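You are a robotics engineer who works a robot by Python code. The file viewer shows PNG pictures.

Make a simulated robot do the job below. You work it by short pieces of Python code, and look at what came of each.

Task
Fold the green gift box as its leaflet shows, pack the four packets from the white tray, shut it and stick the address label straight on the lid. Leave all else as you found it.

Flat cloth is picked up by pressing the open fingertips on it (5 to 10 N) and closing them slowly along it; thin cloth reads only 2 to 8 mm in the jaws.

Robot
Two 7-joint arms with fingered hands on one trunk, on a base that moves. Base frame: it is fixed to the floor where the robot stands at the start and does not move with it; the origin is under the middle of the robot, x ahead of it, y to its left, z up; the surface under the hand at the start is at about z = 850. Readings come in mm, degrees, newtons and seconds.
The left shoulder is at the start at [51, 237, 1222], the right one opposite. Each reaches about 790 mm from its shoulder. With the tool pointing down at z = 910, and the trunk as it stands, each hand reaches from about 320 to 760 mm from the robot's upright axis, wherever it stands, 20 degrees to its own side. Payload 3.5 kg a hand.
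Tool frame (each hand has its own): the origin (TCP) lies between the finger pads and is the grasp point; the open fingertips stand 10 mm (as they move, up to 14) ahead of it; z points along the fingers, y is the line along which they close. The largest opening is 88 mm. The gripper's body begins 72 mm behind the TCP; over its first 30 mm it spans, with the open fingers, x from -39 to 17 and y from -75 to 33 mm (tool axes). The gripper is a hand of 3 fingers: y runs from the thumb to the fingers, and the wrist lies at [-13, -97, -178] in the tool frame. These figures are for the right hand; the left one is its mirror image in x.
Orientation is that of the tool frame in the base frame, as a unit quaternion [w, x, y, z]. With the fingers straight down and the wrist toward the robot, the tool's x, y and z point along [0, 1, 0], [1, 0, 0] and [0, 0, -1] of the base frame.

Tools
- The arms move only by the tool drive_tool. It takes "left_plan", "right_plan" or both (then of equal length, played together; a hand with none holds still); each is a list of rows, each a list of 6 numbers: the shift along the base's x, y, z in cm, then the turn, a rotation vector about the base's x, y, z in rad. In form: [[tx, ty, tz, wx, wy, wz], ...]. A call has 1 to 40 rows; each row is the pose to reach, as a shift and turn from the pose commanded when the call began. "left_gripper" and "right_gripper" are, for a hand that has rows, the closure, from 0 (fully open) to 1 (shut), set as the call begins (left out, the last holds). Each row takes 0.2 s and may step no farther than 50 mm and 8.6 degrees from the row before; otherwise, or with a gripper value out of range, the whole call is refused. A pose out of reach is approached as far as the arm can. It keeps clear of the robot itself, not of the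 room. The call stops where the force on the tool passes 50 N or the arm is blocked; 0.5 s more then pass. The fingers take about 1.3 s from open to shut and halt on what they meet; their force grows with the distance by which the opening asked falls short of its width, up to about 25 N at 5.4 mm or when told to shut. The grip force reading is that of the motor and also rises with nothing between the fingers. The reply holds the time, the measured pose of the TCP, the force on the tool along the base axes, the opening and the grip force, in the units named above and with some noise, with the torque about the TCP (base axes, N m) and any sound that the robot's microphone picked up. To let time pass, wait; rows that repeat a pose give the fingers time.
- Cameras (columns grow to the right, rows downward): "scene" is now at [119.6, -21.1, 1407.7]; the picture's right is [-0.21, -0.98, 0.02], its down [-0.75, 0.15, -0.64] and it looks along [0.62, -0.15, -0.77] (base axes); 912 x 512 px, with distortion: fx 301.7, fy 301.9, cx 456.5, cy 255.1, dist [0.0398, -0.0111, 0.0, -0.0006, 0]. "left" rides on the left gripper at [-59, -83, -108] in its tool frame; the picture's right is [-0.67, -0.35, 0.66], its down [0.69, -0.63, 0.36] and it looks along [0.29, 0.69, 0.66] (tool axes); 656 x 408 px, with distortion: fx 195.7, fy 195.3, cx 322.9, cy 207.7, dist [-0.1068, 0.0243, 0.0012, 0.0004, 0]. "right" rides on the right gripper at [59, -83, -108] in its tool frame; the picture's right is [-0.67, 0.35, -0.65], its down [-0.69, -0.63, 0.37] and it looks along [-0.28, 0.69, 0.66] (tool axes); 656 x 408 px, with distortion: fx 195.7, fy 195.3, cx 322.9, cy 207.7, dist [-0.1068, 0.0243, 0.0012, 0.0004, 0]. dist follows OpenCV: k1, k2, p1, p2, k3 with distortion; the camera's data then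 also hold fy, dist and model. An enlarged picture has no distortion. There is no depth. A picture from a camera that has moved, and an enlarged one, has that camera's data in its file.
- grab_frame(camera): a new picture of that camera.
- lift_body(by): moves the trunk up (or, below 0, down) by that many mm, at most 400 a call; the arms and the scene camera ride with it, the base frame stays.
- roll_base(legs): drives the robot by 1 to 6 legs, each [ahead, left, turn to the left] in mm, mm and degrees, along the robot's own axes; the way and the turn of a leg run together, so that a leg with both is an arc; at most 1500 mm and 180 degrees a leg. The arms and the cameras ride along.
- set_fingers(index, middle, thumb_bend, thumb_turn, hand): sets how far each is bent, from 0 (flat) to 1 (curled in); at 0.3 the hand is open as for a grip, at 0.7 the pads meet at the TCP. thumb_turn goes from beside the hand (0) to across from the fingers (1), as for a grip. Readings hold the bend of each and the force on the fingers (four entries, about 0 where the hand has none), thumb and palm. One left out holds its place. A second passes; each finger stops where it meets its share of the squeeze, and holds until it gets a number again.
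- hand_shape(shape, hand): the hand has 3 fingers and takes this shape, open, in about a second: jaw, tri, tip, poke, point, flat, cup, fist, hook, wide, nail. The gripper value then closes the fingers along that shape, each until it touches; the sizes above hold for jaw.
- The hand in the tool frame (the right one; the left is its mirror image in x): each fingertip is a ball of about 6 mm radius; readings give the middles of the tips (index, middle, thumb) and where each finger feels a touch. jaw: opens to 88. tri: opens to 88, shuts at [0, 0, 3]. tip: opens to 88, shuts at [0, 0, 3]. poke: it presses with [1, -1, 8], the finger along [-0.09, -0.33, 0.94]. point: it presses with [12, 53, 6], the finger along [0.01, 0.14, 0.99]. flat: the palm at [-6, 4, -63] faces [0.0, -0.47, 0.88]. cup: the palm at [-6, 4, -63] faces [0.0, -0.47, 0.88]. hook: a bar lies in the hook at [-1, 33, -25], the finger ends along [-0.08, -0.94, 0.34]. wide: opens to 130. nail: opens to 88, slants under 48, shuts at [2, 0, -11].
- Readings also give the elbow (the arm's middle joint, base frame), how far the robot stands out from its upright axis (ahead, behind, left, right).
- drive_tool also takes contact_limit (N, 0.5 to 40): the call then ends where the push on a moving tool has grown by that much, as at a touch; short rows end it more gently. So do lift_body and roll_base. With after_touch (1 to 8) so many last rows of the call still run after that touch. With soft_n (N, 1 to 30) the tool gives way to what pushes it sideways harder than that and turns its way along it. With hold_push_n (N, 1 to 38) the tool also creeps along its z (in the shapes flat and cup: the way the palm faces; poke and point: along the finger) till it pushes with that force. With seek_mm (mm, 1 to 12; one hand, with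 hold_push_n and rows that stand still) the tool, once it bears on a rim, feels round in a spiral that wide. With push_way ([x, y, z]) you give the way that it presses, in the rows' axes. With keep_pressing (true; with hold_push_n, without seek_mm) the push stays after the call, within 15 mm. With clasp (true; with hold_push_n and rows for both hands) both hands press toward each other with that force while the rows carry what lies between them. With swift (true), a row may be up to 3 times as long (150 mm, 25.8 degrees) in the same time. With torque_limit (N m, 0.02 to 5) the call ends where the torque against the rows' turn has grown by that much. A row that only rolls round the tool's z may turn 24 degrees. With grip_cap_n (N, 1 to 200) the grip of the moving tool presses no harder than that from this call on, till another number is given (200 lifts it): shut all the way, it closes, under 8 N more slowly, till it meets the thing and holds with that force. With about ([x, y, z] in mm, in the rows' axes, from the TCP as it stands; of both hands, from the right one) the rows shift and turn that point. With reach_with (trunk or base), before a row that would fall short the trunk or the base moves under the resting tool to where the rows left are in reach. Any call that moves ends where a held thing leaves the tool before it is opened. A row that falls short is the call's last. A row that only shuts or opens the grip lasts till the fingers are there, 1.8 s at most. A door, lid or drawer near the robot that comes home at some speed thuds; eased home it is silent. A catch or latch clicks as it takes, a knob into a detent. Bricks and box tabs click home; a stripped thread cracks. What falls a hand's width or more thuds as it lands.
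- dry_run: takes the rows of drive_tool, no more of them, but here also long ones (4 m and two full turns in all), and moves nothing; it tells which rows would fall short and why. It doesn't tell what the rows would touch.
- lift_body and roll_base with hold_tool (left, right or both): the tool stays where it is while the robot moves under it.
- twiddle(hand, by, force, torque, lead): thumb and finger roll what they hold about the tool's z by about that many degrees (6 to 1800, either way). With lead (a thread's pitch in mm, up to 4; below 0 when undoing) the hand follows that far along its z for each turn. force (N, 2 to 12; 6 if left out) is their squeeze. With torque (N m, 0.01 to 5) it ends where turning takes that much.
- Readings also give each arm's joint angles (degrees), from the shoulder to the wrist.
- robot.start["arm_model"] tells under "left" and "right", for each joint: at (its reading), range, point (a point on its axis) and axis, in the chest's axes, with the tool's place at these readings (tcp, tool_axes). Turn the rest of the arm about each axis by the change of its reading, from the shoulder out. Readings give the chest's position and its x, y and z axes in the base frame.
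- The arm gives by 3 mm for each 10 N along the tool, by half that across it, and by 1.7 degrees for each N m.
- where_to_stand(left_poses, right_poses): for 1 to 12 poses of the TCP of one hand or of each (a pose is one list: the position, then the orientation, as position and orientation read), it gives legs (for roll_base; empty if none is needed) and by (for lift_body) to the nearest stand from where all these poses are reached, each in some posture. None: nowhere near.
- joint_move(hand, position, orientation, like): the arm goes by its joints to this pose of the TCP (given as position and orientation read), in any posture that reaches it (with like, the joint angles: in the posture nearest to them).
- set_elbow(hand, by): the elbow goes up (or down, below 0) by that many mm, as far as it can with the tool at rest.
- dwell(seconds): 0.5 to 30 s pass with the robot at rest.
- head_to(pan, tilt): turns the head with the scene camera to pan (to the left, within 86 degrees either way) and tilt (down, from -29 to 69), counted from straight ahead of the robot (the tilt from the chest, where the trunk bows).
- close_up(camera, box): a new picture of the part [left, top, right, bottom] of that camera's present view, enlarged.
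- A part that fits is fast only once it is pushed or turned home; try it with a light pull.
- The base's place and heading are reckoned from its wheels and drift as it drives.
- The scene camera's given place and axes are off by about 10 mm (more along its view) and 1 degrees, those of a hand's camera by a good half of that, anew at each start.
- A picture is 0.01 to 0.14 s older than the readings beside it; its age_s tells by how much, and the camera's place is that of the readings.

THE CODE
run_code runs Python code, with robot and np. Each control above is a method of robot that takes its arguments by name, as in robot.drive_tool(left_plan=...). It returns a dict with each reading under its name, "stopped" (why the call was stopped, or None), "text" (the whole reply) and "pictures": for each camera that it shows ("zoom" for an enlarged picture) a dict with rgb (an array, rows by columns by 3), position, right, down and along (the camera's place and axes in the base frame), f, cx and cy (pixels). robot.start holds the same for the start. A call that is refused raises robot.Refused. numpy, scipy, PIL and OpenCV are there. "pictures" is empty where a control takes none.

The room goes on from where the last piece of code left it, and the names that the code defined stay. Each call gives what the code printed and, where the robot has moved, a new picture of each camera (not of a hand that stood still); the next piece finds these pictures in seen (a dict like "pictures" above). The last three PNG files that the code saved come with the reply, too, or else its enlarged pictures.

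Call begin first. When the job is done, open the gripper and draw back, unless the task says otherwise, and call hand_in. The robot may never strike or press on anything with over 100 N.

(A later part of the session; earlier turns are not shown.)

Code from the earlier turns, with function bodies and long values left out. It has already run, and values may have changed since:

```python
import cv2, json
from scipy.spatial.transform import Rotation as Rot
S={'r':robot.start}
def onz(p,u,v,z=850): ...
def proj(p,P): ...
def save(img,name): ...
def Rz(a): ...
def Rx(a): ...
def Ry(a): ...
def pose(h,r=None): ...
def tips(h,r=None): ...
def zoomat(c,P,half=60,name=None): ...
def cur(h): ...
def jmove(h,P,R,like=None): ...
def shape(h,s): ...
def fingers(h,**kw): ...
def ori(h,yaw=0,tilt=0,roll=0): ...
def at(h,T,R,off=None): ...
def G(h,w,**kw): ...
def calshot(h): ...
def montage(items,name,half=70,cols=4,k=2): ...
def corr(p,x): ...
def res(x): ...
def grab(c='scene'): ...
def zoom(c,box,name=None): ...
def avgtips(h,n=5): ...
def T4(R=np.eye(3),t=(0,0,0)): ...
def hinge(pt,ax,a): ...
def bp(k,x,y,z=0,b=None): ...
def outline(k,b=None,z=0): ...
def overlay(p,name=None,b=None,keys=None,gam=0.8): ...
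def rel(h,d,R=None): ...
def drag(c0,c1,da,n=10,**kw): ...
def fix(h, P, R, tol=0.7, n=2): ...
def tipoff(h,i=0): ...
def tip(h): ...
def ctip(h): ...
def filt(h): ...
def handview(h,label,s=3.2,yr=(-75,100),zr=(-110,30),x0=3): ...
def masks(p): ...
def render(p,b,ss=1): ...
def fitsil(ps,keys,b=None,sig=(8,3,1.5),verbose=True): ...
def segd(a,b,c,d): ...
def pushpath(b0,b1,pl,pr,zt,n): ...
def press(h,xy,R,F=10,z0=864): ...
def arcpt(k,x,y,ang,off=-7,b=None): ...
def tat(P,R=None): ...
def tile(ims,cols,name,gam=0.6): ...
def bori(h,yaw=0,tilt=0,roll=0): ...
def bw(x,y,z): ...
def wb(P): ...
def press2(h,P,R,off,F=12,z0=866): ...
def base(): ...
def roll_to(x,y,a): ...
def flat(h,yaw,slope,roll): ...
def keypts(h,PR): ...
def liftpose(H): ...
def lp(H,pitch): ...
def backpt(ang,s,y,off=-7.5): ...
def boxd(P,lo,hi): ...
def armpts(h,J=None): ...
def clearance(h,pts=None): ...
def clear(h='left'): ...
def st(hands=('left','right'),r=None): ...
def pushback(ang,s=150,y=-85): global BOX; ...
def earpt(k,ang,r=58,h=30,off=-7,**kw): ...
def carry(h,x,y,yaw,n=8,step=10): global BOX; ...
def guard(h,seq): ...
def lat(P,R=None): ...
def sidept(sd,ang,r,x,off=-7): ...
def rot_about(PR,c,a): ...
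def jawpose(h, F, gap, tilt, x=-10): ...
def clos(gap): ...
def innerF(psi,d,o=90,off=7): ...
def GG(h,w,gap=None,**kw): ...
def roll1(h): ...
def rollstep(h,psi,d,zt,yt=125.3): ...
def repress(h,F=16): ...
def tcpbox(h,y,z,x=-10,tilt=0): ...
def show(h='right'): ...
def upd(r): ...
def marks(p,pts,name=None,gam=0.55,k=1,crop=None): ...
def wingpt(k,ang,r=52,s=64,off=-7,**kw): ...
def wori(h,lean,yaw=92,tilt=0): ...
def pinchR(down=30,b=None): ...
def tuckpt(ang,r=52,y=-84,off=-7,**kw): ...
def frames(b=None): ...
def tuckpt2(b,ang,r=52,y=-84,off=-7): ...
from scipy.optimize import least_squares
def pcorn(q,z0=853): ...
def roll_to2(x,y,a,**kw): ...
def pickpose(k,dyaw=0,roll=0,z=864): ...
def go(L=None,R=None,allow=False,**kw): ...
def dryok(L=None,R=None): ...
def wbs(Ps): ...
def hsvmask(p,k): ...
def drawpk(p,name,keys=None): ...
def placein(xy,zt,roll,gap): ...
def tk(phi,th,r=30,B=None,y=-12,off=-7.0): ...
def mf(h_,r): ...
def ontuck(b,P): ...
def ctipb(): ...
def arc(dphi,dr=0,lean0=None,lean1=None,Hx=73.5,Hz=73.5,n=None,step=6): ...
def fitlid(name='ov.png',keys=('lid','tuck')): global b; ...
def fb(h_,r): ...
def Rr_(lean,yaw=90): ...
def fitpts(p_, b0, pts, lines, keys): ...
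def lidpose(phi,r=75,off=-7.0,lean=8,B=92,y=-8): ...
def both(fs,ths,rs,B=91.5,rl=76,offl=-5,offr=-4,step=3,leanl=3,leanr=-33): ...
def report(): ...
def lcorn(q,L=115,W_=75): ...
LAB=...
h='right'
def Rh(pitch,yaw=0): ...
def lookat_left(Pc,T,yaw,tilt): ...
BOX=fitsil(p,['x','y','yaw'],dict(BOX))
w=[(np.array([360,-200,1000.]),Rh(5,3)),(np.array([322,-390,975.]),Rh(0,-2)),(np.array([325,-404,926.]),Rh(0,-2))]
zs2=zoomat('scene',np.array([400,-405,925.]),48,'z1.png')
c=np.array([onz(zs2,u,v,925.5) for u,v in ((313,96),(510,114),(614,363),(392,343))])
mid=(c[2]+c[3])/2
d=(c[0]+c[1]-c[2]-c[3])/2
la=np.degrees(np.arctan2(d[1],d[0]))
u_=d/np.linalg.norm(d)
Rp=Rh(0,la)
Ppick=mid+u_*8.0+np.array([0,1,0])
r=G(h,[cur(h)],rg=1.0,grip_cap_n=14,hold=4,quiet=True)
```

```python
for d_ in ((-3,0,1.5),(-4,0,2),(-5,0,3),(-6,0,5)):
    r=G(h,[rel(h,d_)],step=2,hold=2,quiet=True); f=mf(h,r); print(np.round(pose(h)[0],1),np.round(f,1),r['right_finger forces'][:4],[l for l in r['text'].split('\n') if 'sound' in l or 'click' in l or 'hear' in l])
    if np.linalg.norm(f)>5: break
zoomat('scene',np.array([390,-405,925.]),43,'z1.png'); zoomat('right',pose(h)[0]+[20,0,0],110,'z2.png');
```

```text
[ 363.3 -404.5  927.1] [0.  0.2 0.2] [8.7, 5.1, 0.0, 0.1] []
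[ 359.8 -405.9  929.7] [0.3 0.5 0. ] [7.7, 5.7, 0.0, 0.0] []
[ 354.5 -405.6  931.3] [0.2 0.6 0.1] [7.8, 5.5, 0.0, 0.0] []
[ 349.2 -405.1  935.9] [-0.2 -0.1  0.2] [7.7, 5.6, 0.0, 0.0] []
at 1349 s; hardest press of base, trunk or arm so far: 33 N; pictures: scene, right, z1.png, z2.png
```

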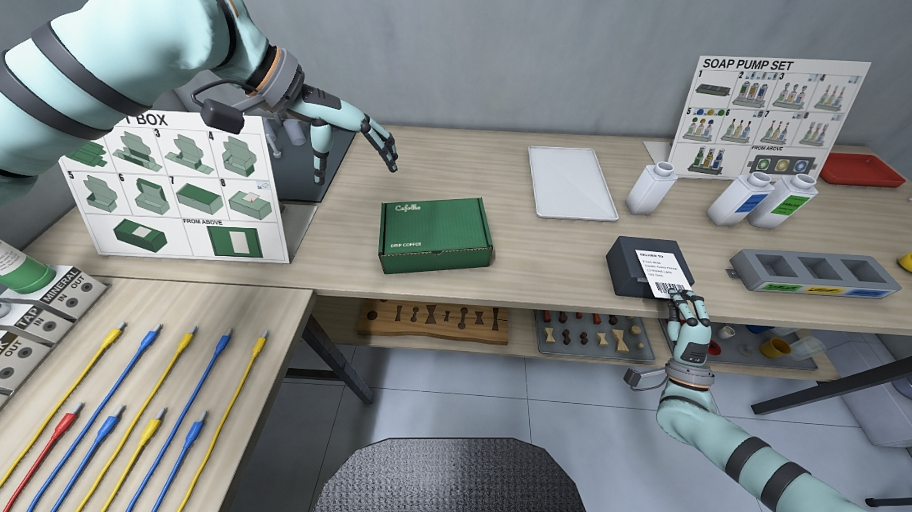

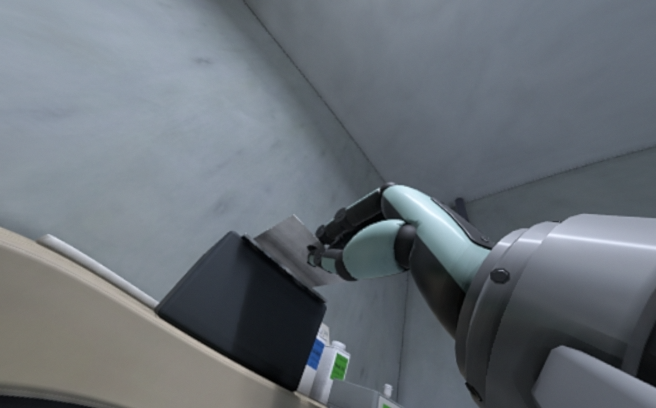

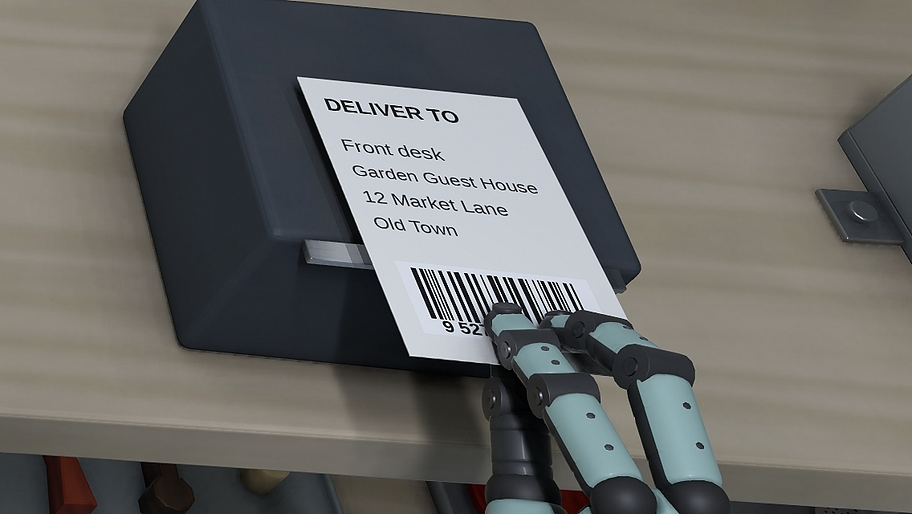

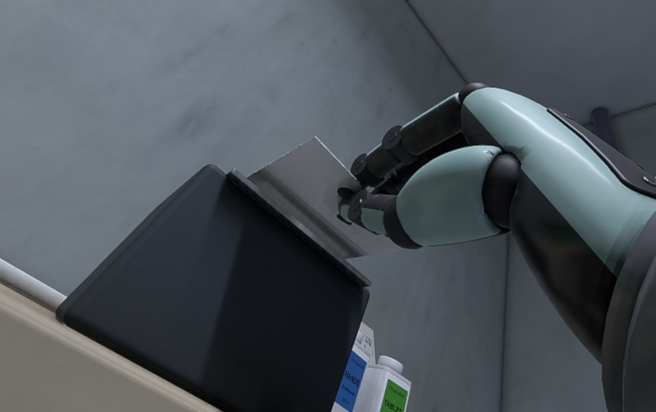

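```python
w=[(np.array([352,-403,985.]),Rh(0,la)),(np.array([390,-200,1000.]),Rh(3,4)),(bw(-49,-20,150),Rh(6,BOX['yaw']))]
dryok(R=w); G(h,w[:1],step=10,quiet=True); G(h,w[1:],step=15,astep=2,hold=3,quiet=True); st(h); print(S['r']['right_fingertips'])
zs3=zoomat('scene',bw(0,-10,110),50,'z1.png'); PR3=pose(h); zr3=zoomat('right',bw(0,-20,145),120,'z2.png'); zl3=zoomat('left',bw(0,-20,130),70,'z3.png')
```

```text
R P [ 455.3   27.7 1001. ] F [-0.   0.4 -0.1] ff [7.7, 6.8, 0.1, 14.6, 0.0] J [27, 6, -46, 81, 55, 62, -82] el [104, -252, 944] table 57
[[6.1, 3.7, 4.0], [-7.7, 2.6, 3.3], [0.2, -3.6, 2.5]]
at 1358 s; hardest press of base, trunk or arm so far: 33 N; pictures: scene, right, z1.png, z2.png, z3.png
```

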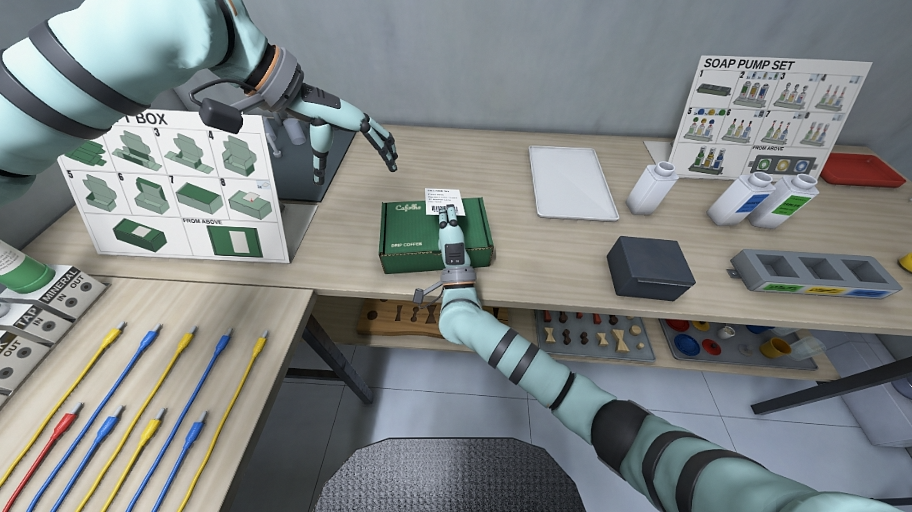

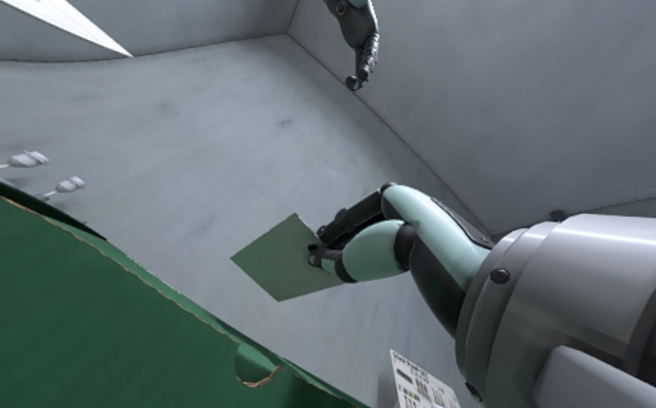

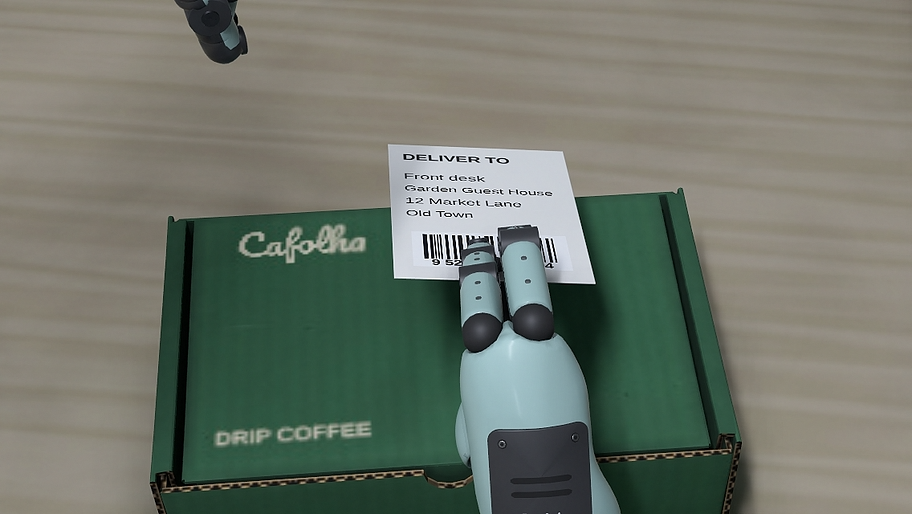

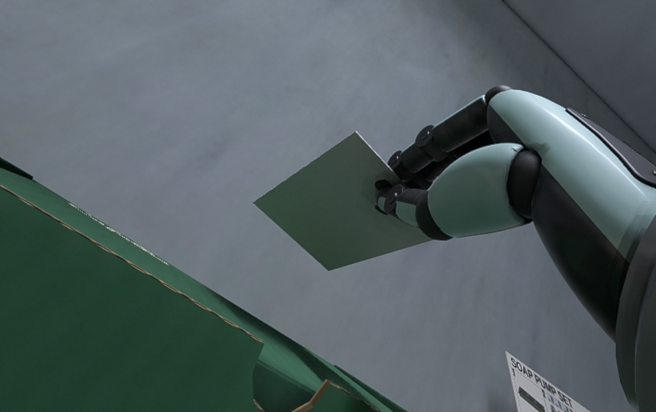

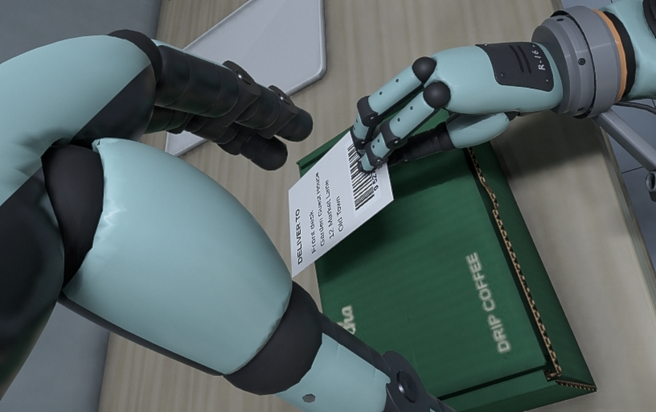

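```python
def subcorners(p_,uv0,thr=None):
    # refine a bright quadrilateral by its four edges
    g=cv2.cvtColor(p_['rgb'],cv2.COLOR_RGB2HSV).astype(np.float32); sc=p_['rgb'].astype(np.float32)[...,2]  # blue channel: label bright
    from scipy.ndimage import map_coordinates
    uv0=np.array(uv0,float); c0=uv0.mean(0); lines=[]
    for i in range(4):
        a,b_=uv0[i],uv0[(i+1)%4]; t=(b_-a)/np.linalg.norm(b_-a); n=np.array([t[1],-t[0]]); n*=np.sign(n@(a-c0)); pts=[]
        for s in np.linspace(0.04,0.96,60):
            q=a+(b_-a)*s; ss=np.arange(-5,5.01,0.25); v=map_coordinates(sc,[q[1]+n[1]*ss,q[0]+n[0]*ss],order=1)
            if v[:4].mean()<130 or v[:4].mean()-v[-4:].mean()<45: continue
            m=(v[:4].mean()+v[-4:].mean())/2; k=np.where(v<m)[0][0]
            if k==0: continue
            pts.append(q+n*(ss[k-1]+0.25*(v[k-1]-m)/(v[k-1]-v[k])))
        pts=np.array(pts,np.float32)
        if len(pts)<6: lines.append((a,t)); continue
        vx,vy,x0,y0=cv2.fitLine(pts,cv2.DIST_HUBER,0.5,0.01,0.01).ravel(); lines.append((np.array([x0,y0]),np.array([vx,vy])))
    out=[]
    for i in range(4):
        (p1,t1),(p2,t2)=lines[i-1],lines[i]; s=np.linalg.solve(np.stack([t1,-t2],1),p2-p1); out.append(p1+t1*s[0])
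    return np.array(out)
LL,LW=114.8,76.0
def fitlab(p_,uv,PR,q0=None,wp=0.5):
    P,R=PR; pin=P+R@np.array([0,-0.5,3.])
    def f(q):
        Rm=Rz(q[3])@Ry(q[4])@Rx(q[5]); l=Rm.T@(pin-q[:3])
        return np.r_[(proj(p_,lcorn(q,LL,LW))-uv).ravel(),wp*l[2]]
    q0=q0 if q0 is not None else np.r_[pin+R[:,2]*47,BOX['yaw'],15,0]
    s=least_squares(f,q0); q=s.x; Rm=Rz(q[3])@Ry(q[4])@Rx(q[5])
    print('label',np.round(q,1),'box',np.round(wb(q[:3]),1),'dyaw %.1f'%(q[3]-BOX['yaw']),'res',np.round(s.fun,1),'pinch in label',np.round(Rm.T@(pin-q[:3]),1))
    return q,Rm
uv=subcorners(zs3,[(388,144),(562,151),(595,284),(394,277)]); print(np.round(uv,1))
q,Rlab=fitlab(zs3,uv,PR3); print(np.round(Rot.from_matrix(Rh(0,0).T@Rlab@np.eye(3)).as_rotvec(),2))
Rrel=PR3[1].T@Rlab; Prel=PR3[1].T@(q[:3]-PR3[0]); print(np.round(Rrel,3),np.round(Prel,1))
print('right cam pred',np.round(proj(zr3,lcorn(q,LL,LW))),' seen (254,203),(329,270),?,(356,132)')
print('left cam pred',np.round(proj(zl3,lcorn(q,LL,LW))))
for nm,(u,v) in {'BL':(194,218),'BR':(663,194),'FL':(183,481),'FR':(710,447)}.items(): print(nm,np.round(wb(onz(zs3,u,v,924.5)),1))
```

```text
[[387.4 143.7]
 [562.2 150.9]
 [595.4 283.6]
 [393.5 277.9]]
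label [501.3  37.2 988.9  10.5  14.4   5.5] box [ -3.7 -20.9 138.9] dyaw 0.1 res [-0.1  0.1  0.1 -0.  -0.   0.   0.  -0.1  0. ] pinch in label [-45.4  -0.9   0.1]
[-1.  -0.9 -1.1]
[[ 0.   1.  -0.1]
 [-0.1  0.1  1. ]
 [ 1.   0.   0.1]] [ 0.9 -7.1 47.9]
right cam pred [[246. 195.]
 [326. 268.]
 [456. 227.]
 [353. 113.]]  seen (254,203),(329,270),?,(356,132)
left cam pred [[282. 279.]
 [279. 191.]
 [366. 106.]
 [383. 200.]]
BL [ 72.2 108.2  74.5]
BR [  72.3 -109.9   74.5]
FL [-82.4 106.3  74.5]
FR [ -82.3 -107.    74.5]
at 1358 s; hardest press of base, trunk or arm so far: 33 N; pictures: none, as the robot has not moved
```

```python
oc=np.array([onz(zs3,u,v,925) for u,v in ((168,217),(683,189),(742,441),(150,483))]); print(wbs(oc),np.round(wb(oc.mean(0)),1))
d=(oc[0]-oc[1]+oc[3]-oc[2]); print('yaw',np.degrees(np.arctan2(d[1],d[0]))-90,BOX['yaw'])
def toolfor(edge_xyz,pitch,dyaw=0,roll=0):
    Rw=Rz(BOX['yaw']+dyaw)@Ry(pitch)@Rx(roll); Cw=bw(*edge_xyz)-Rw@np.array([LL/2,0,0]); Rt=Rw@Rrel.T
    return (Cw-Rt@Prel,Rt)
EX,EY=55.5,-20.0
PRh=toolfor((EX,EY,86),16.5); print(wb(PRh[0]),keypts(h,PRh))
G(h,[PRh],step=6,astep=1.5,hold=3,quiet=True); st(h)
zs4=zoomat('scene',bw(0,-10,85),48,'z1.png'); PR4=pose(h); zr4=zoomat('right',bw(0,-20,100),120,'z2.png')
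Rw=PR4[1]@Rrel; q0=np.r_[PR4[0]+PR4[1]@Prel,BOX['yaw'],16.5,0]; print(np.round(proj(zs4,lcorn(q0,LL,LW))))
uv=subcorners(zs4,proj(zs4,lcorn(q0,LL,LW))); print(np.round(uv,1)); q,Rlab=fitlab(zs4,uv,PR4,q0); print(wbs(lcorn(q,LL,LW)))
```

```text
[[  73.2  120.    75. ]
 [  74.5 -119.8   75. ]
 [ -80.6 -120.5   75. ]
 [ -82.8  119.2   75. ]] [-3.9 -0.3 75. ]
yaw 10.884818326483853 10.469593566566786
[-45.9 -20.9 116.2] {'wrist': [278, -29, 897], 'flange': [347, -11, 929], 'cam': [333, 56, 894]}
R P [457.9  28.8 965.8] F [-0.5  0.2  0.2] ff [7.3, 6.3, 0.0, 13.9, 0.1] J [28, 7, -48, 76, 53, 61, -80] el [110, -261, 947] table 38
[[386. 173.]
 [560. 164.]
 [592. 295.]
 [392. 306.]]
[[385.2 170.9]
 [559.5 162.8]
 [596.  294. ]
 [395.7 305.3]]
label [503.9  37.5 952.3  11.4  16.2   0.9] box [ -1.  -21.1 102.3] dyaw 0.9 res [ 0.1  0.1 -0.1 -0.1 -0.   0.1  0.  -0.1 -0.1] pinch in label [-45.7   0.5  -0.2]
[[ 53.7  17.8  86.8]
 [ 54.6 -58.2  85.6]
 [-55.6 -60.  117.7]
 [-56.5  16.  118.9]]
at 1360 s; hardest press of base, trunk or arm so far: 33 N; pictures: scene, right, z1.png, z2.png
```

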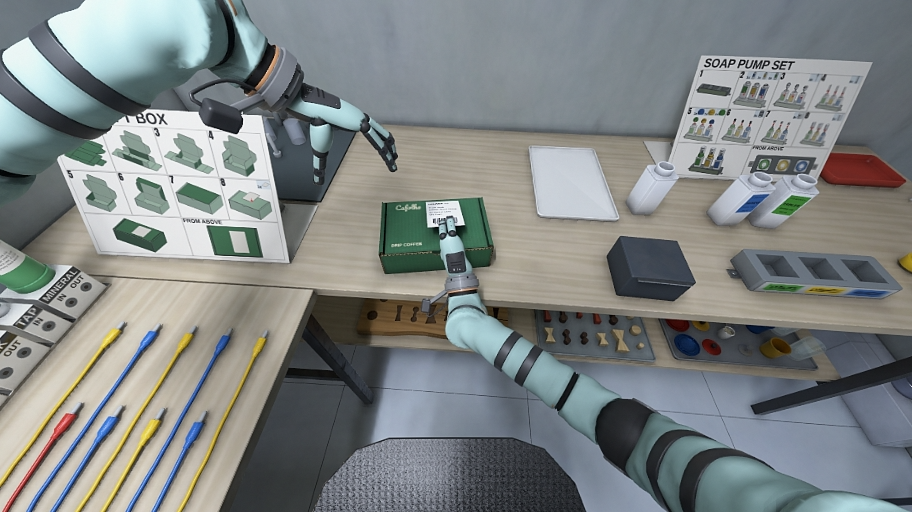

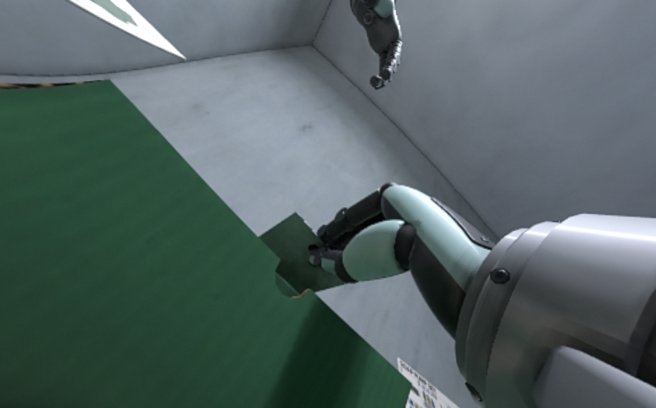

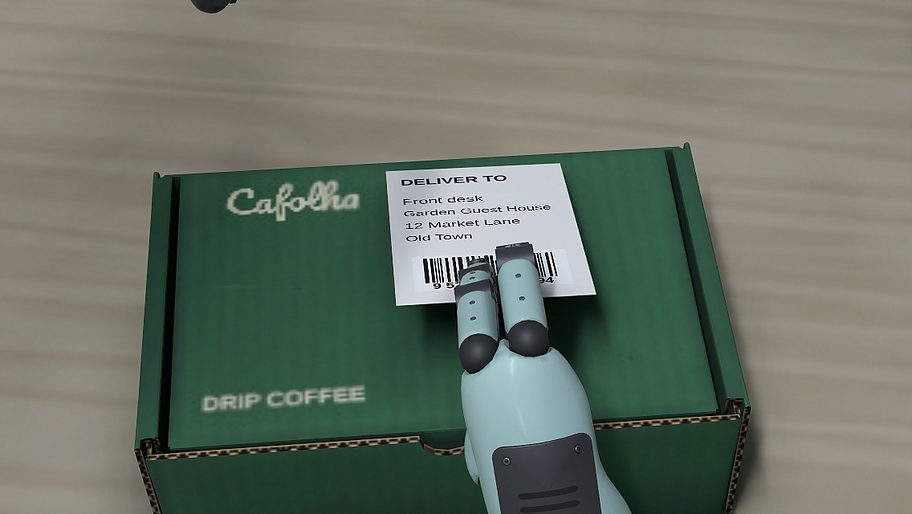

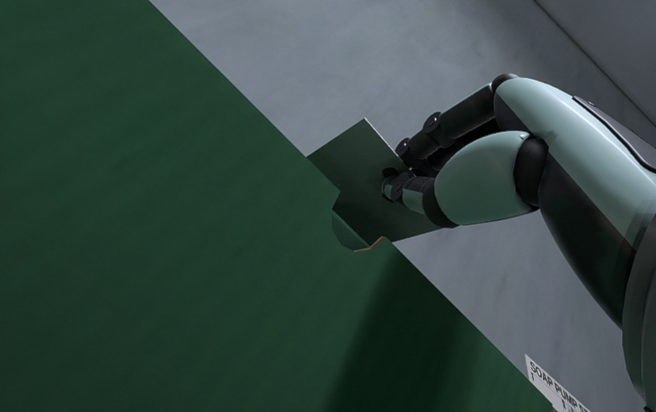

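```python
Rrel=PR4[1].T@Rlab; Prel=PR4[1].T@(q[:3]-PR4[0])
shape('left','point')
Rl=bori('left',50,0); TLp=bw(45,-20,125)
wl=[at('left',bw(20,60,230),Rl),at('left',TLp,Rl)]
dryok(L=wl+[at('left',bw(45,-20,80),Rl)]); G('left',wl,step=20,quiet=True); st('left')
PRt=toolfor((54,-20,78.5),17.5,0.4); print(wb(PRt[0]),keypts(h,PRt))
r=G(h,[PRt],step=3,astep=1,hold=3,noguard=True,contact_limit=2,quiet=True); st(h)
zs5=zoomat('scene',bw(0,-10,85),48,'z1.png'); PR5=pose(h)
q0=np.r_[PR5[0]+PR5[1]@Prel,BOX['yaw'],17.5,0]
uv=subcorners(zs5,proj(zs5,lcorn(q0,LL,LW))); print(np.round(uv,1)); q,Rlab=fitlab(zs5,uv,PR5,q0); print(wbs(lcorn(q,LL,LW)))
zoomat('left',bw(20,-20,85),110,'z2.png');
```

```text
left point [[-10.8, 50.9, 2.1], [8.6, -5.9, -46.5], [-16.3, 28.6, -23.4]] [0.28, 0.98, 0.97, 0.59]
L P [517.1  86.8 975.8] F [0.4 0.4 0.4] ff [0.0, 0.0, 0.1, 0.1, 0.0] J [70, 36, -56, 72, 89, -66, 20] el [214, 327, 1148] leaflet 216
[-47.3 -20.1 110.3] {'wrist': [275, -29, 895], 'flange': [345, -11, 926], 'cam': [330, 56, 890]}
R P [457.8  27.8 958.9] F [-0.1 -0.1  0.1] ff [7.6, 5.2, 0.0, 12.6, 0.0] J [27, 7, -48, 76, 54, 60, -81] el [105, -261, 943] table 37
[[396.4 187.9]
 [569.6 177.2]
 [589.3 305.7]
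 [392.4 313.9]]
label [506.6  36.2 942.5   8.1  17.7  -1.6] box [  1.4 -22.9  92.5] dyaw -2.4 res [ 0.7 -1.2 -0.6  1.1  0.6 -1.  -0.7  1.   0.2] pinch in label [-49.1  -1.4   0.5]
[[ 57.3  12.8  74. ]
 [ 54.7 -63.1  76.1]
 [-54.5 -58.5 111. ]
 [-52.   17.4 109. ]]
at 1367 s; hardest press of base, trunk or arm so far: 33 N; pictures: scene, right, left, z1.png, z2.png
```

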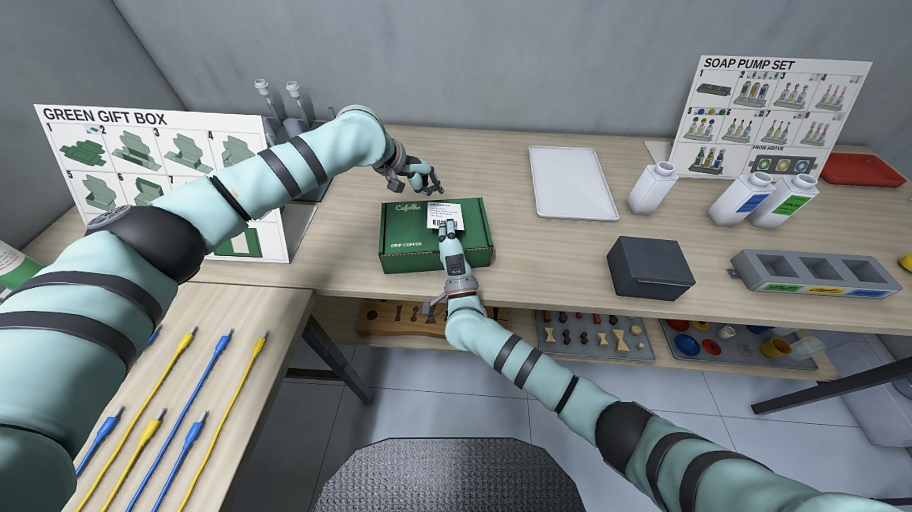

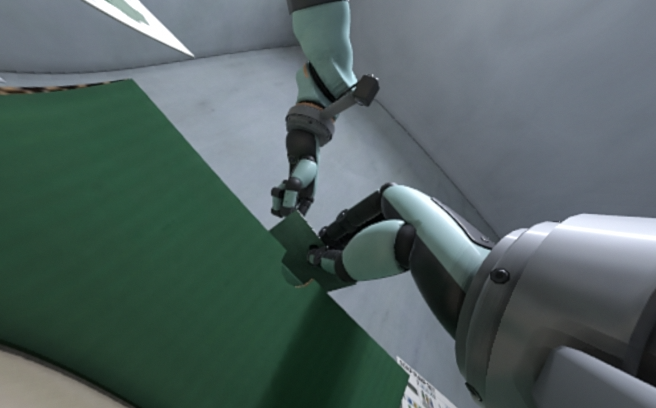

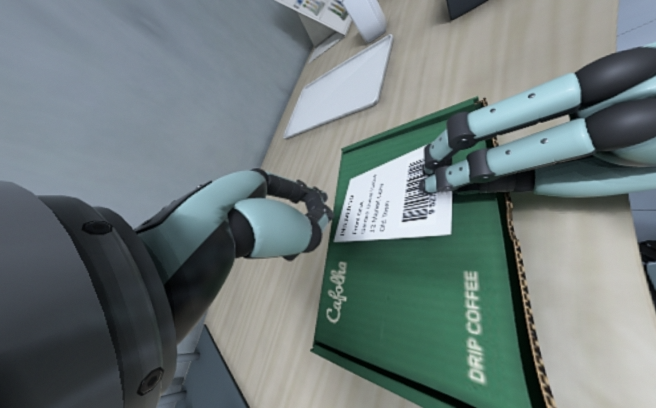

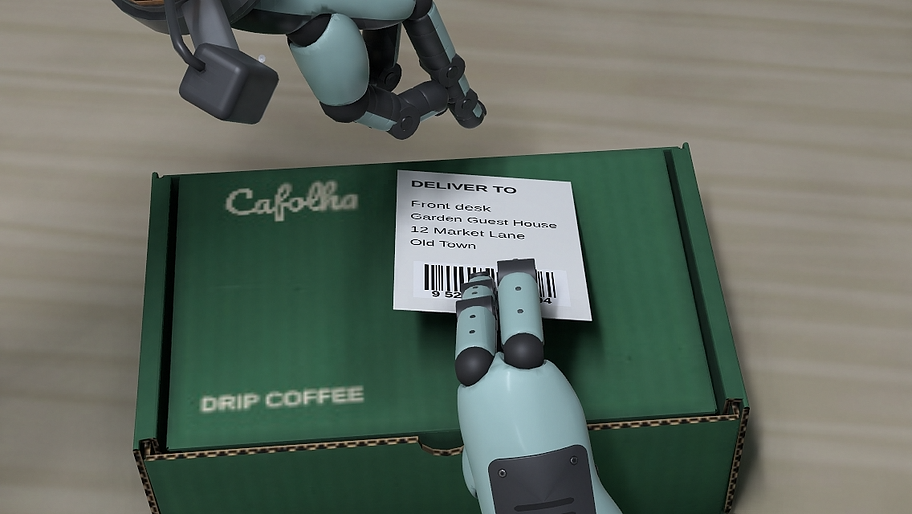

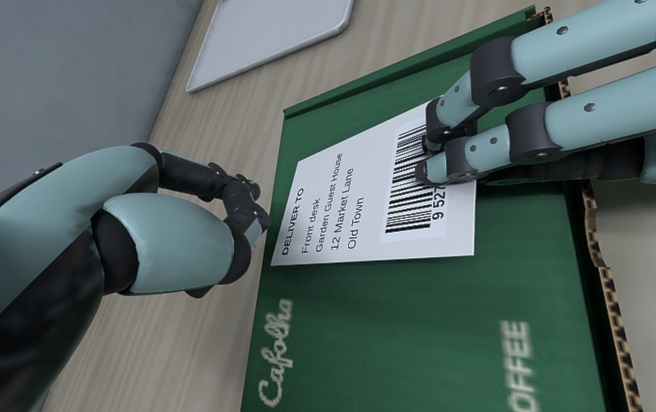

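```python
uv=subcorners(zs5,[(398,170),(571,181),(592,321),(393,309)]); print(np.round(uv,1)); q,Rlab=fitlab(zs5,uv,PR5,q0); print(wbs(lcorn(q,LL,LW)))
for i in range(3):
    r=upd(robot.dwell(seconds=1.0)); print(r['right_fingertips'],r['right_bend'],r['right_finger forces'][:4],r['right_grasp_force'])
zs6=zoomat('scene',bw(0,-10,85),48,'z1.png'); PR6=pose(h)
uv=subcorners(zs6,uv); print(np.round(uv,1)); q,Rlab=fitlab(zs6,uv,PR6,q); print(wbs(lcorn(q,LL,LW)))
```

```text
[[397.  169.4]
 [570.2 181.5]
 [591.6 320.5]
 [392.6 308.9]]
label [503.3  35.2 946.6   8.1  15.2   5.9] box [ -2.  -23.2  96.6] dyaw -2.4 res [ 0.   0.1  0.  -0.1 -0.1  0.1  0.1 -0.1 -0.1] pinch in label [-44.7  -0.9  -0.3]
[[ 55.9  12.3  85.4]
 [ 50.8 -63.2  77.8]
 [-59.9 -58.7 107.9]
 [-54.8  16.8 115.4]]
[[3.6, 3.8, 3.9], [-9.2, 1.8, 2.3], [-0.2, -3.7, 2.1]] [0.7, 0.72, 0.71, 1.0] [7.6, 5.2, 0.1, 0.0] 14.1
[[5.9, 4.0, 3.1], [-9.8, 2.2, 2.3], [-0.2, -3.7, 2.1]] [0.7, 0.71, 0.71, 1.0] [8.4, 5.5, 0.0, 0.0] 13.6
[[6.5, 2.7, 2.9], [-10.8, 3.3, 3.1], [-0.3, -4.3, 1.8]] [0.7, 0.71, 0.7, 1.0] [7.5, 6.0, 0.0, 0.1] 14.0
[[393.9 191.5]
 [565.6 166.1]
 [598.7 320.9]
 [396.2 309.1]]
label [501.4  35.  947.5   9.9  16.    1.1] box [ -4.  -23.1  97.5] dyaw -0.6 res [ -0.8 -10.1   1.5  10.3  -1.5  -9.5   0.9   9.4  -0.4] pinch in label [-42.5   1.   -0.9]
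[[ 51.8  14.3  82.4]
 [ 50.7 -61.7  81. ]
 [-59.7 -60.6 112.5]
 [-58.6  15.4 113.9]]
at 1370 s; hardest press of base, trunk or arm so far: 33 N; pictures: scene, z1.png
```

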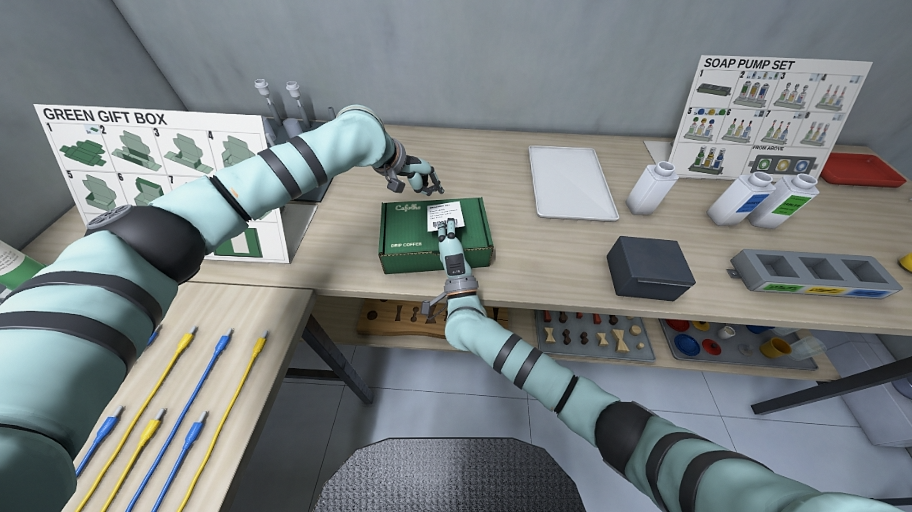

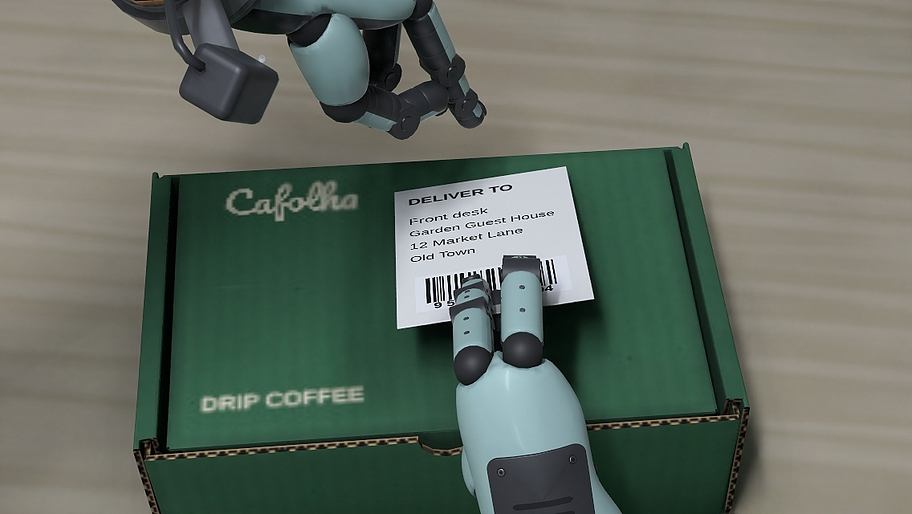

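```python
def autolab(p_,PR,qg):
    a=p_['rgb'].astype(int); m=((a.min(2)>150)&(np.abs(a[...,2]-a[...,1])<25)&(a[...,2]>=a[...,0]-4)).astype(np.uint8)
    roi=np.zeros_like(m); c=proj(p_,lcorn(qg,LL+45,LW+35)); cv2.fillConvexPoly(roi,np.round(c).astype(np.int32),1); m*=roi
    m=cv2.morphologyEx(m,cv2.MORPH_CLOSE,np.ones((5,5),np.uint8)); m=cv2.morphologyEx(m,cv2.MORPH_OPEN,np.ones((3,3),np.uint8))
    n,lab,stt,_=cv2.connectedComponentsWithStats(m); k=1+np.argmax(stt[1:,4]); ys,xs=np.nonzero(lab==k); P_=np.stack([xs,ys],1)
    uv0=[P_[np.argmax(P_@d_)] for d_ in ((-1,-1),(1,-1),(1,1),(-1,1))]
    uv=subcorners(p_,uv0); return fitlab(p_,uv,PR,qg)
G(h,[rel(h,(0,0,12))],step=4,noguard=True,quiet=True)
def watch(n=4,dt=0.6):
    global q,Rlab,PRw,zw
    for i in range(n):
        r=upd(robot.dwell(seconds=dt)); PRw=pose(h); zw=zoom('scene',ZB)
        qg=np.r_[PRw[0]+PRw[1]@Prel,BOX['yaw'],16,0]; q,Rlab=autolab(zw,PRw,qg); print('    ',r['right_bend'],r['right_finger forces'][:2],r['right_grasp_force'])
u0,v0=proj(grab('scene'),bw(0,-10,90))[0]; ZB=[u0-85,v0-48,u0+85,v0+48]
watch(3)
r=G(h,[cur(h)],rg=1.0,grip_cap_n=200,hold=4,noguard=True,quiet=True); print('full squeeze')
watch(5); save(zw['rgb'],'z1.png')
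```

```text
label [495.8  35.9 958.8   9.9  20.6 -11.3] box [ -9.3 -21.2 108.8] dyaw -0.6 res [  1.  -12.5  -0.4  12.1  -0.9 -10.4   0.5  10.9  -1.1] pinch in label [-38.1   0.2  -2.3]
     [0.7, 0.71, 0.7, 1.0] [8.7, 6.9] 14.0
label [498.3  35.4 958.    9.1  19.5  -6.6] box [ -6.9 -22.1 108. ] dyaw -1.3 res [  1.1 -11.7  -0.5  11.5  -0.5 -10.1   0.   10.4  -0.8] pinch in label [-40.8   0.3  -1.6]
     [0.7, 0.71, 0.7, 1.0] [7.9, 5.7] 13.5
label [500.1  37.7 956.7   9.2  18.5  -4.2] box [ -4.7 -20.2 106.7] dyaw -1.2 res [ 0.5 -8.8 -0.1  8.7 -0.4 -7.8 -0.1  8.  -0.3] pinch in label [-43.2  -1.8  -0.5]
     [0.7, 0.72, 0.7, 1.0] [10.4, 5.7] 14.0
full squeeze
label [499.8  38.4 957.6  10.   17.6  -5.9] box [ -4.9 -19.4 107.6] dyaw -0.5 res [ 0.5 -9.7  0.1  9.6 -0.7 -8.6  0.2  8.8 -0.4] pinch in label [-42.7  -2.   -0.8]
     [0.71, 0.72, 0.7, 1.0] [14.8, 9.5] 24.9
label [499.8  38.4 957.6  10.   17.6  -5.9] box [ -4.8 -19.4 107.6] dyaw -0.5 res [ 0.4 -9.7  0.2  9.5 -0.7 -8.5  0.2  8.7 -0.4] pinch in label [-42.8  -2.   -0.8]
     [0.71, 0.72, 0.7, 1.0] [14.6, 9.4] 24.8
label [500.   38.5 957.7  10.   17.4  -5.5] box [ -4.6 -19.4 107.7] dyaw -0.5 res [ 0.4 -9.   0.1  8.9 -0.6 -8.   0.2  8.1 -0.4] pinch in label [-43.   -2.   -0.7]
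     [0.71, 0.72, 0.7, 1.0] [14.7, 9.4] 25.5
label [502.   38.4 956.5   9.7  17.3  -2.2] box [ -2.7 -19.8 106.5] dyaw -0.8 res [-0.  -8.5  0.5  8.4 -0.5 -7.7  0.1  7.7  0. ] pinch in label [-45.2  -1.8   0.1]
     [0.7, 0.72, 0.71, 1.0] [13.8, 9.8] 25.2
label [501.9  38.4 956.3   9.7  17.6  -2. ] box [ -2.8 -19.8 106.3] dyaw -0.7 res [ 0.2 -9.2  0.4  9.1 -0.5 -8.3 -0.   8.3  0. ] pinch in label [-45.1  -1.9   0. ]
     [0.7, 0.72, 0.71, 1.0] [13.8, 9.8] 25.1
at 1377 s; hardest press of base, trunk or arm so far: 33 N; pictures: scene, right, z1.png
```

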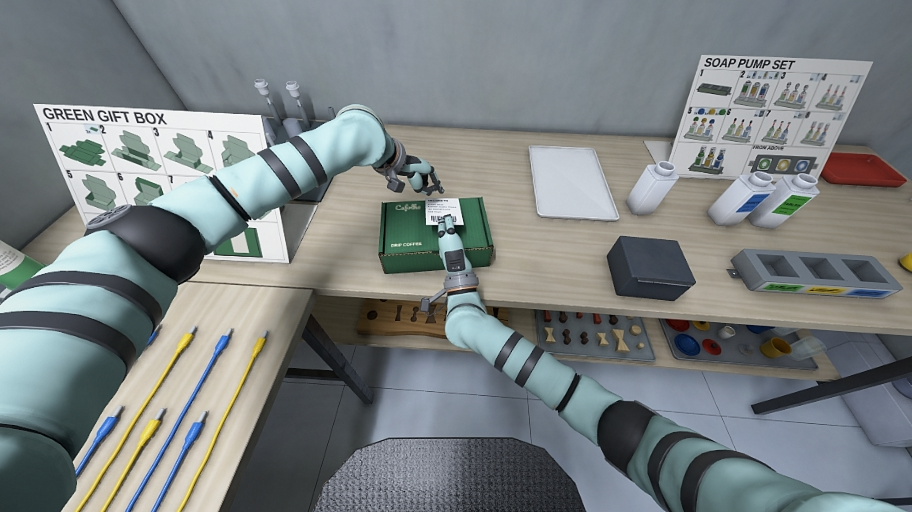

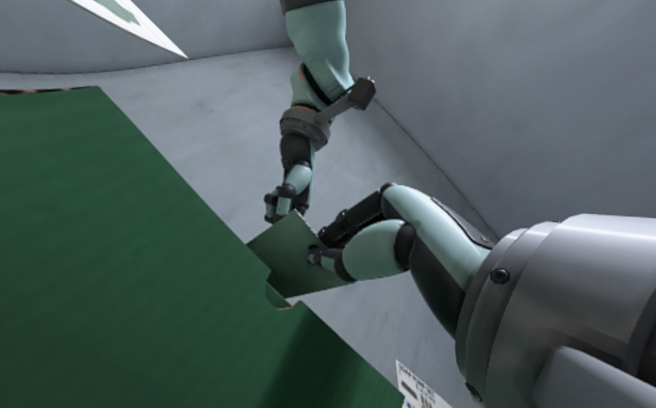

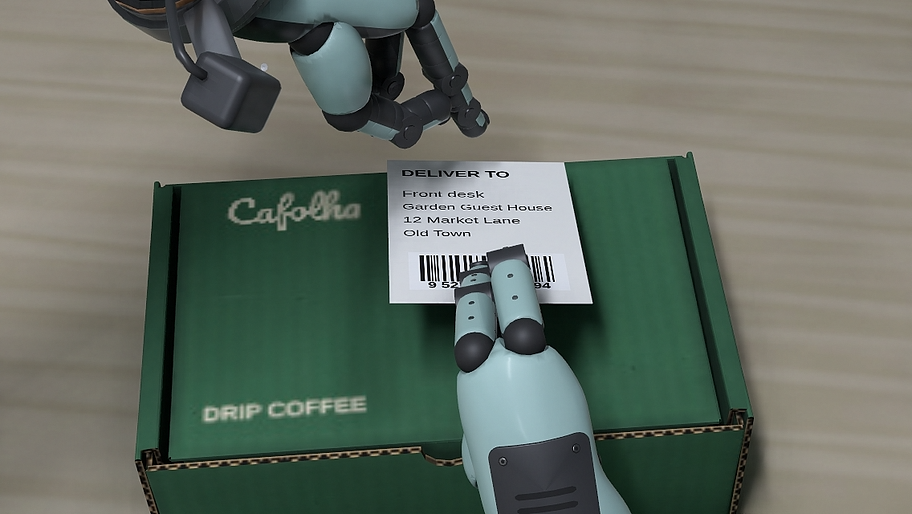

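```python
from scipy.ndimage import map_coordinates
def labmask(p_):
    a=cv2.GaussianBlur(p_['rgb'],(0,0),0.6).astype(float); R_,G_,B_=a[...,0],a[...,1],a[...,2]
    return ((B_>=R_-2)&(G_-R_<0.13*R_)&(R_>88)).astype(np.uint8)
def autolab(p_,PR,qg,wp=0.5):
    m=labmask(p_); roi=np.zeros_like(m); c=proj(p_,lcorn(qg,LL+45,LW+35)); cv2.fillConvexPoly(roi,np.round(c).astype(np.int32),1); m*=roi
    m=cv2.morphologyEx(m,cv2.MORPH_OPEN,np.ones((2,2),np.uint8),anchor=(0,0)) if False else m
    mc=cv2.morphologyEx(cv2.morphologyEx(m,cv2.MORPH_CLOSE,np.ones((5,5),np.uint8)),cv2.MORPH_OPEN,np.ones((5,5),np.uint8))
    n,lab,stt,_=cv2.connectedComponentsWithStats(mc); k=1+np.argmax(stt[1:,4]); mm=(lab==k).astype(np.uint8)
    ys,xs=np.nonzero(mm); P_=np.stack([xs,ys],1).astype(float)
    uv0=np.array([P_[np.argmax(P_@d_)] for d_ in ((-1,-1),(1,-1),(1,1),(-1,1))])
    ct=max(cv2.findContours(mm,cv2.RETR_EXTERNAL,cv2.CHAIN_APPROX_NONE)[0],key=len)[:,0].astype(np.float32); lines=[]
    for i in range(4):
        a,b_=uv0[i],uv0[(i+1)%4]; t=(b_-a)/np.linalg.norm(b_-a); nn=np.array([t[1],-t[0]])
        s=(ct-a)@t/np.linalg.norm(b_-a); sel=ct[(np.abs((ct-a)@nn)<2.5)&(s>0.04)&(s<0.96)]
        vx,vy,x0,y0=cv2.fitLine(sel,cv2.DIST_HUBER,0.5,0.01,0.01).ravel(); lines.append((np.array([x0,y0])+0.3*nn,np.array([vx,vy])))
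    uv=[]
    for i in range(4):
        (p1,t1),(p2,t2)=lines[i-1],lines[i]; s=np.linalg.solve(np.stack([t1,-t2],1),p2-p1); uv.append(p1+t1*s[0])
    return fitlab(p_,np.array(uv),PR,qg,wp)
watch(7,0.7); save(zw['rgb'],'z1.png'); print(wbs(lcorn(q,LL,LW)))
```

```text
label [503.2  38.5 957.9   9.7  15.2   1.6] box [ -1.5 -20.  107.9] dyaw -0.7 res [-0.3 -2.9  0.5  3.  -0.3 -2.7  0.2  2.7  0.1] pinch in label [-45.9  -1.7   0.2]
     [0.7, 0.72, 0.71, 1.0] [13.7, 9.8] 24.1
label [503.2  38.5 957.8   9.7  15.2   1.6] box [ -1.5 -20.  107.8] dyaw -0.7 res [-0.3 -3.   0.5  3.1 -0.4 -2.8  0.2  2.8  0.1] pinch in label [-45.9  -1.7   0.2]
     [0.7, 0.72, 0.71, 1.0] [13.8, 9.8] 24.9
label [503.4  38.5 957.8   9.8  15.2   1.8] box [ -1.3 -20.  107.8] dyaw -0.7 res [-0.4 -3.2  0.6  3.3 -0.4 -3.   0.2  2.9  0.1] pinch in label [-46.1  -1.7   0.1]
     [0.7, 0.72, 0.71, 1.0] [14.2, 10.4] 24.5
label [503.7  38.6 957.6   9.8  15.4   1.9] box [ -1.  -20.  107.6] dyaw -0.7 res [-0.4 -2.4  0.5  2.5 -0.4 -2.3  0.2  2.2  0.1] pinch in label [-46.5  -1.7   0.1]
     [0.7, 0.71, 0.72, 1.0] [14.3, 10.4] 24.9
label [503.7  38.6 957.5   9.8  15.4   1.9] box [ -1.  -20.  107.5] dyaw -0.7 res [-0.4 -2.5  0.6  2.5 -0.4 -2.3  0.2  2.3  0.1] pinch in label [-46.5  -1.7   0.2]
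     [0.7, 0.71, 0.72, 1.0] [14.3, 10.4] 24.8
label [503.6  38.1 957.8   9.6  15.5   2. ] box [ -1.2 -20.4 107.8] dyaw -0.9 res [-0.  -2.7  0.2  2.8 -0.2 -2.5  0.   2.5 -0.1] pinch in label [-46.3  -1.4  -0.1]
     [0.7, 0.72, 0.72, 1.0] [14.7, 10.4] 25.0
label [503.6  38.1 957.8   9.6  15.5   2. ] box [ -1.2 -20.4 107.8] dyaw -0.8 res [ 0.  -2.7  0.1  2.8 -0.2 -2.5  0.   2.5 -0.1] pinch in label [-46.2  -1.4  -0.1]
     [0.7, 0.72, 0.72, 1.0] [14.6, 10.2] 25.0
[[ 55.   16.7  93.7]
 [ 53.2 -59.2  91.2]
 [-57.4 -57.6 122. ]
 [-55.6  18.4 124.5]]
at 1382 s; hardest press of base, trunk or arm so far: 33 N; pictures: scene, z1.png
```

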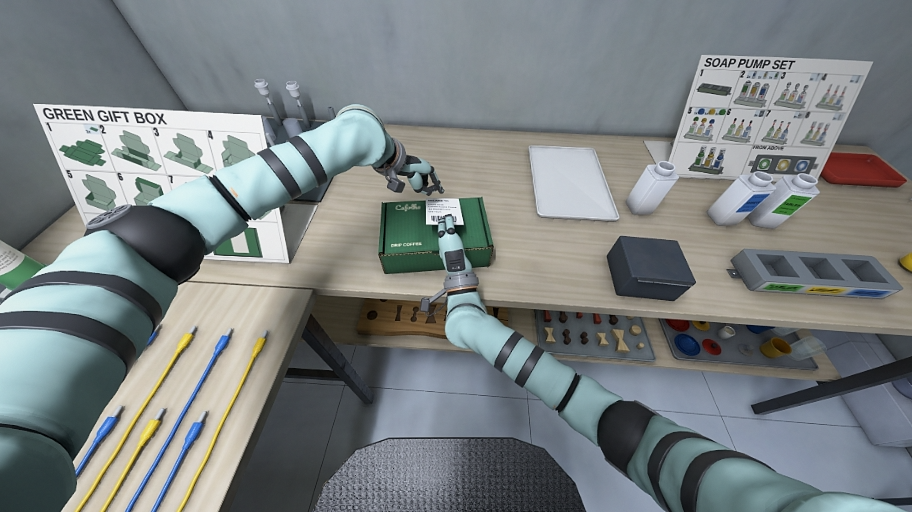

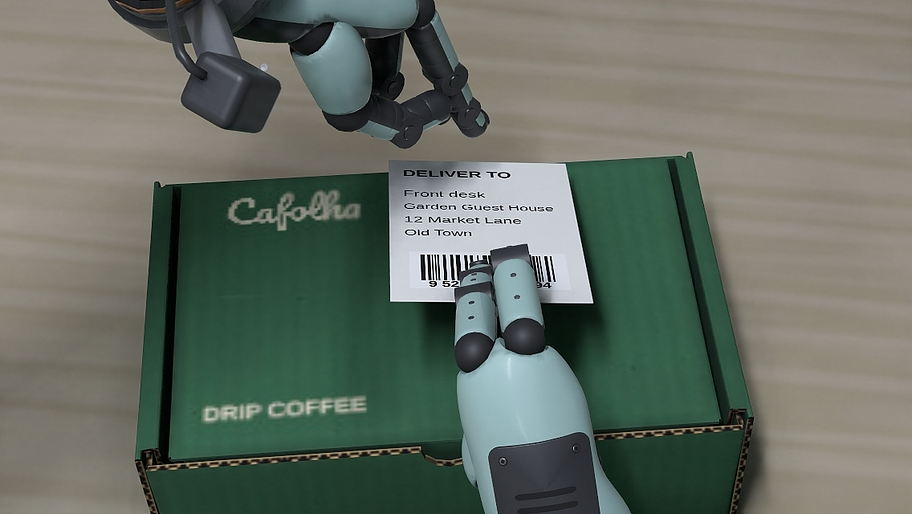

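```python
q,Rlab=fitlab(zw,np.array([(388.3,159.8),(566.6,163.3),(593.6,304),(389.8,301.3)]),PRw,q); print(wbs(lcorn(q,LL,LW)))
Pc,Rc=cur(h); Rrel=Rc.T@Rlab; Prel=Rc.T@(q[:3]-Pc)
G('left',[at('left',bw(45,10,150),Rl)],step=15,quiet=True)
PRt=toolfor((54,-20,80.5),16.5,0.4); print(wb(PRt[0]),keypts(h,PRt))
r=G(h,[PRt],step=2.5,astep=0.8,hold=3,noguard=True,quiet=True); st(h)
watch(3,0.6); save(zw['rgb'],'z1.png'); print(wbs(lcorn(q,LL,LW)))
```

```text
label [502.   37.6 960.2   9.4  14.6   3.8] box [ -2.9 -20.6 110.2] dyaw -1.0 res [ 0.6 -0.1 -0.5  0.1 -0.1 -0.1  0.1  0.2 -0.6] pinch in label [-44.   -1.3  -1.2]
[[ 54.   16.3  98.1]
 [ 51.3 -59.5  93.3]
 [-59.7 -57.5 122.3]
 [-57.1  18.3 127.1]]
[-45.  -21.  110.4] {'wrist': [279, -41, 904], 'flange': [348, -18, 931], 'cam': [330, 46, 891]}
R P [459.3  27.8 959.6] F [0.1 0.2 0. ] ff [14.2, 9.8, 0.0, 23.9, 0.0] J [27, 10, -48, 80, 59, 54, -83] el [111, -273, 946] table 39
label [505.5  38.7 944.7  10.8  17.9  -4.2] box [  0.8 -20.2  94.7] dyaw 0.4 res [ 0.1  0.1 -0.1 -0.1 -0.2  0.1  0.2 -0.1 -0.3] pinch in label [-46.6  -2.1  -0.7]
     [0.7, 0.71, 0.71, 1.0] [14.3, 9.7] 25.2
label [505.5  38.7 944.7  10.8  18.   -4.2] box [  0.8 -20.2  94.7] dyaw 0.4 res [ 0.1  0.  -0.1 -0.  -0.2  0.1  0.2 -0.  -0.3] pinch in label [-46.7  -2.   -0.7]
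     [0.7, 0.71, 0.71, 1.0] [14.1, 9.9] 24.8
label [505.5  38.7 944.7  10.8  18.   -4.2] box [  0.8 -20.2  94.7] dyaw 0.4 res [ 0.2  0.1 -0.2 -0.1 -0.1  0.1  0.2 -0.1 -0.4] pinch in label [-46.6  -2.   -0.7]
     [0.7, 0.71, 0.71, 1.0] [14.2, 9.8] 24.7
[[ 54.3  18.1  74.3]
 [ 56.5 -57.7  79.7]
 [-52.7 -58.4 115.1]
 [-54.9  17.4 109.7]]
at 1386 s; hardest press of base, trunk or arm so far: 33 N; pictures: scene, right, left, z1.png
```

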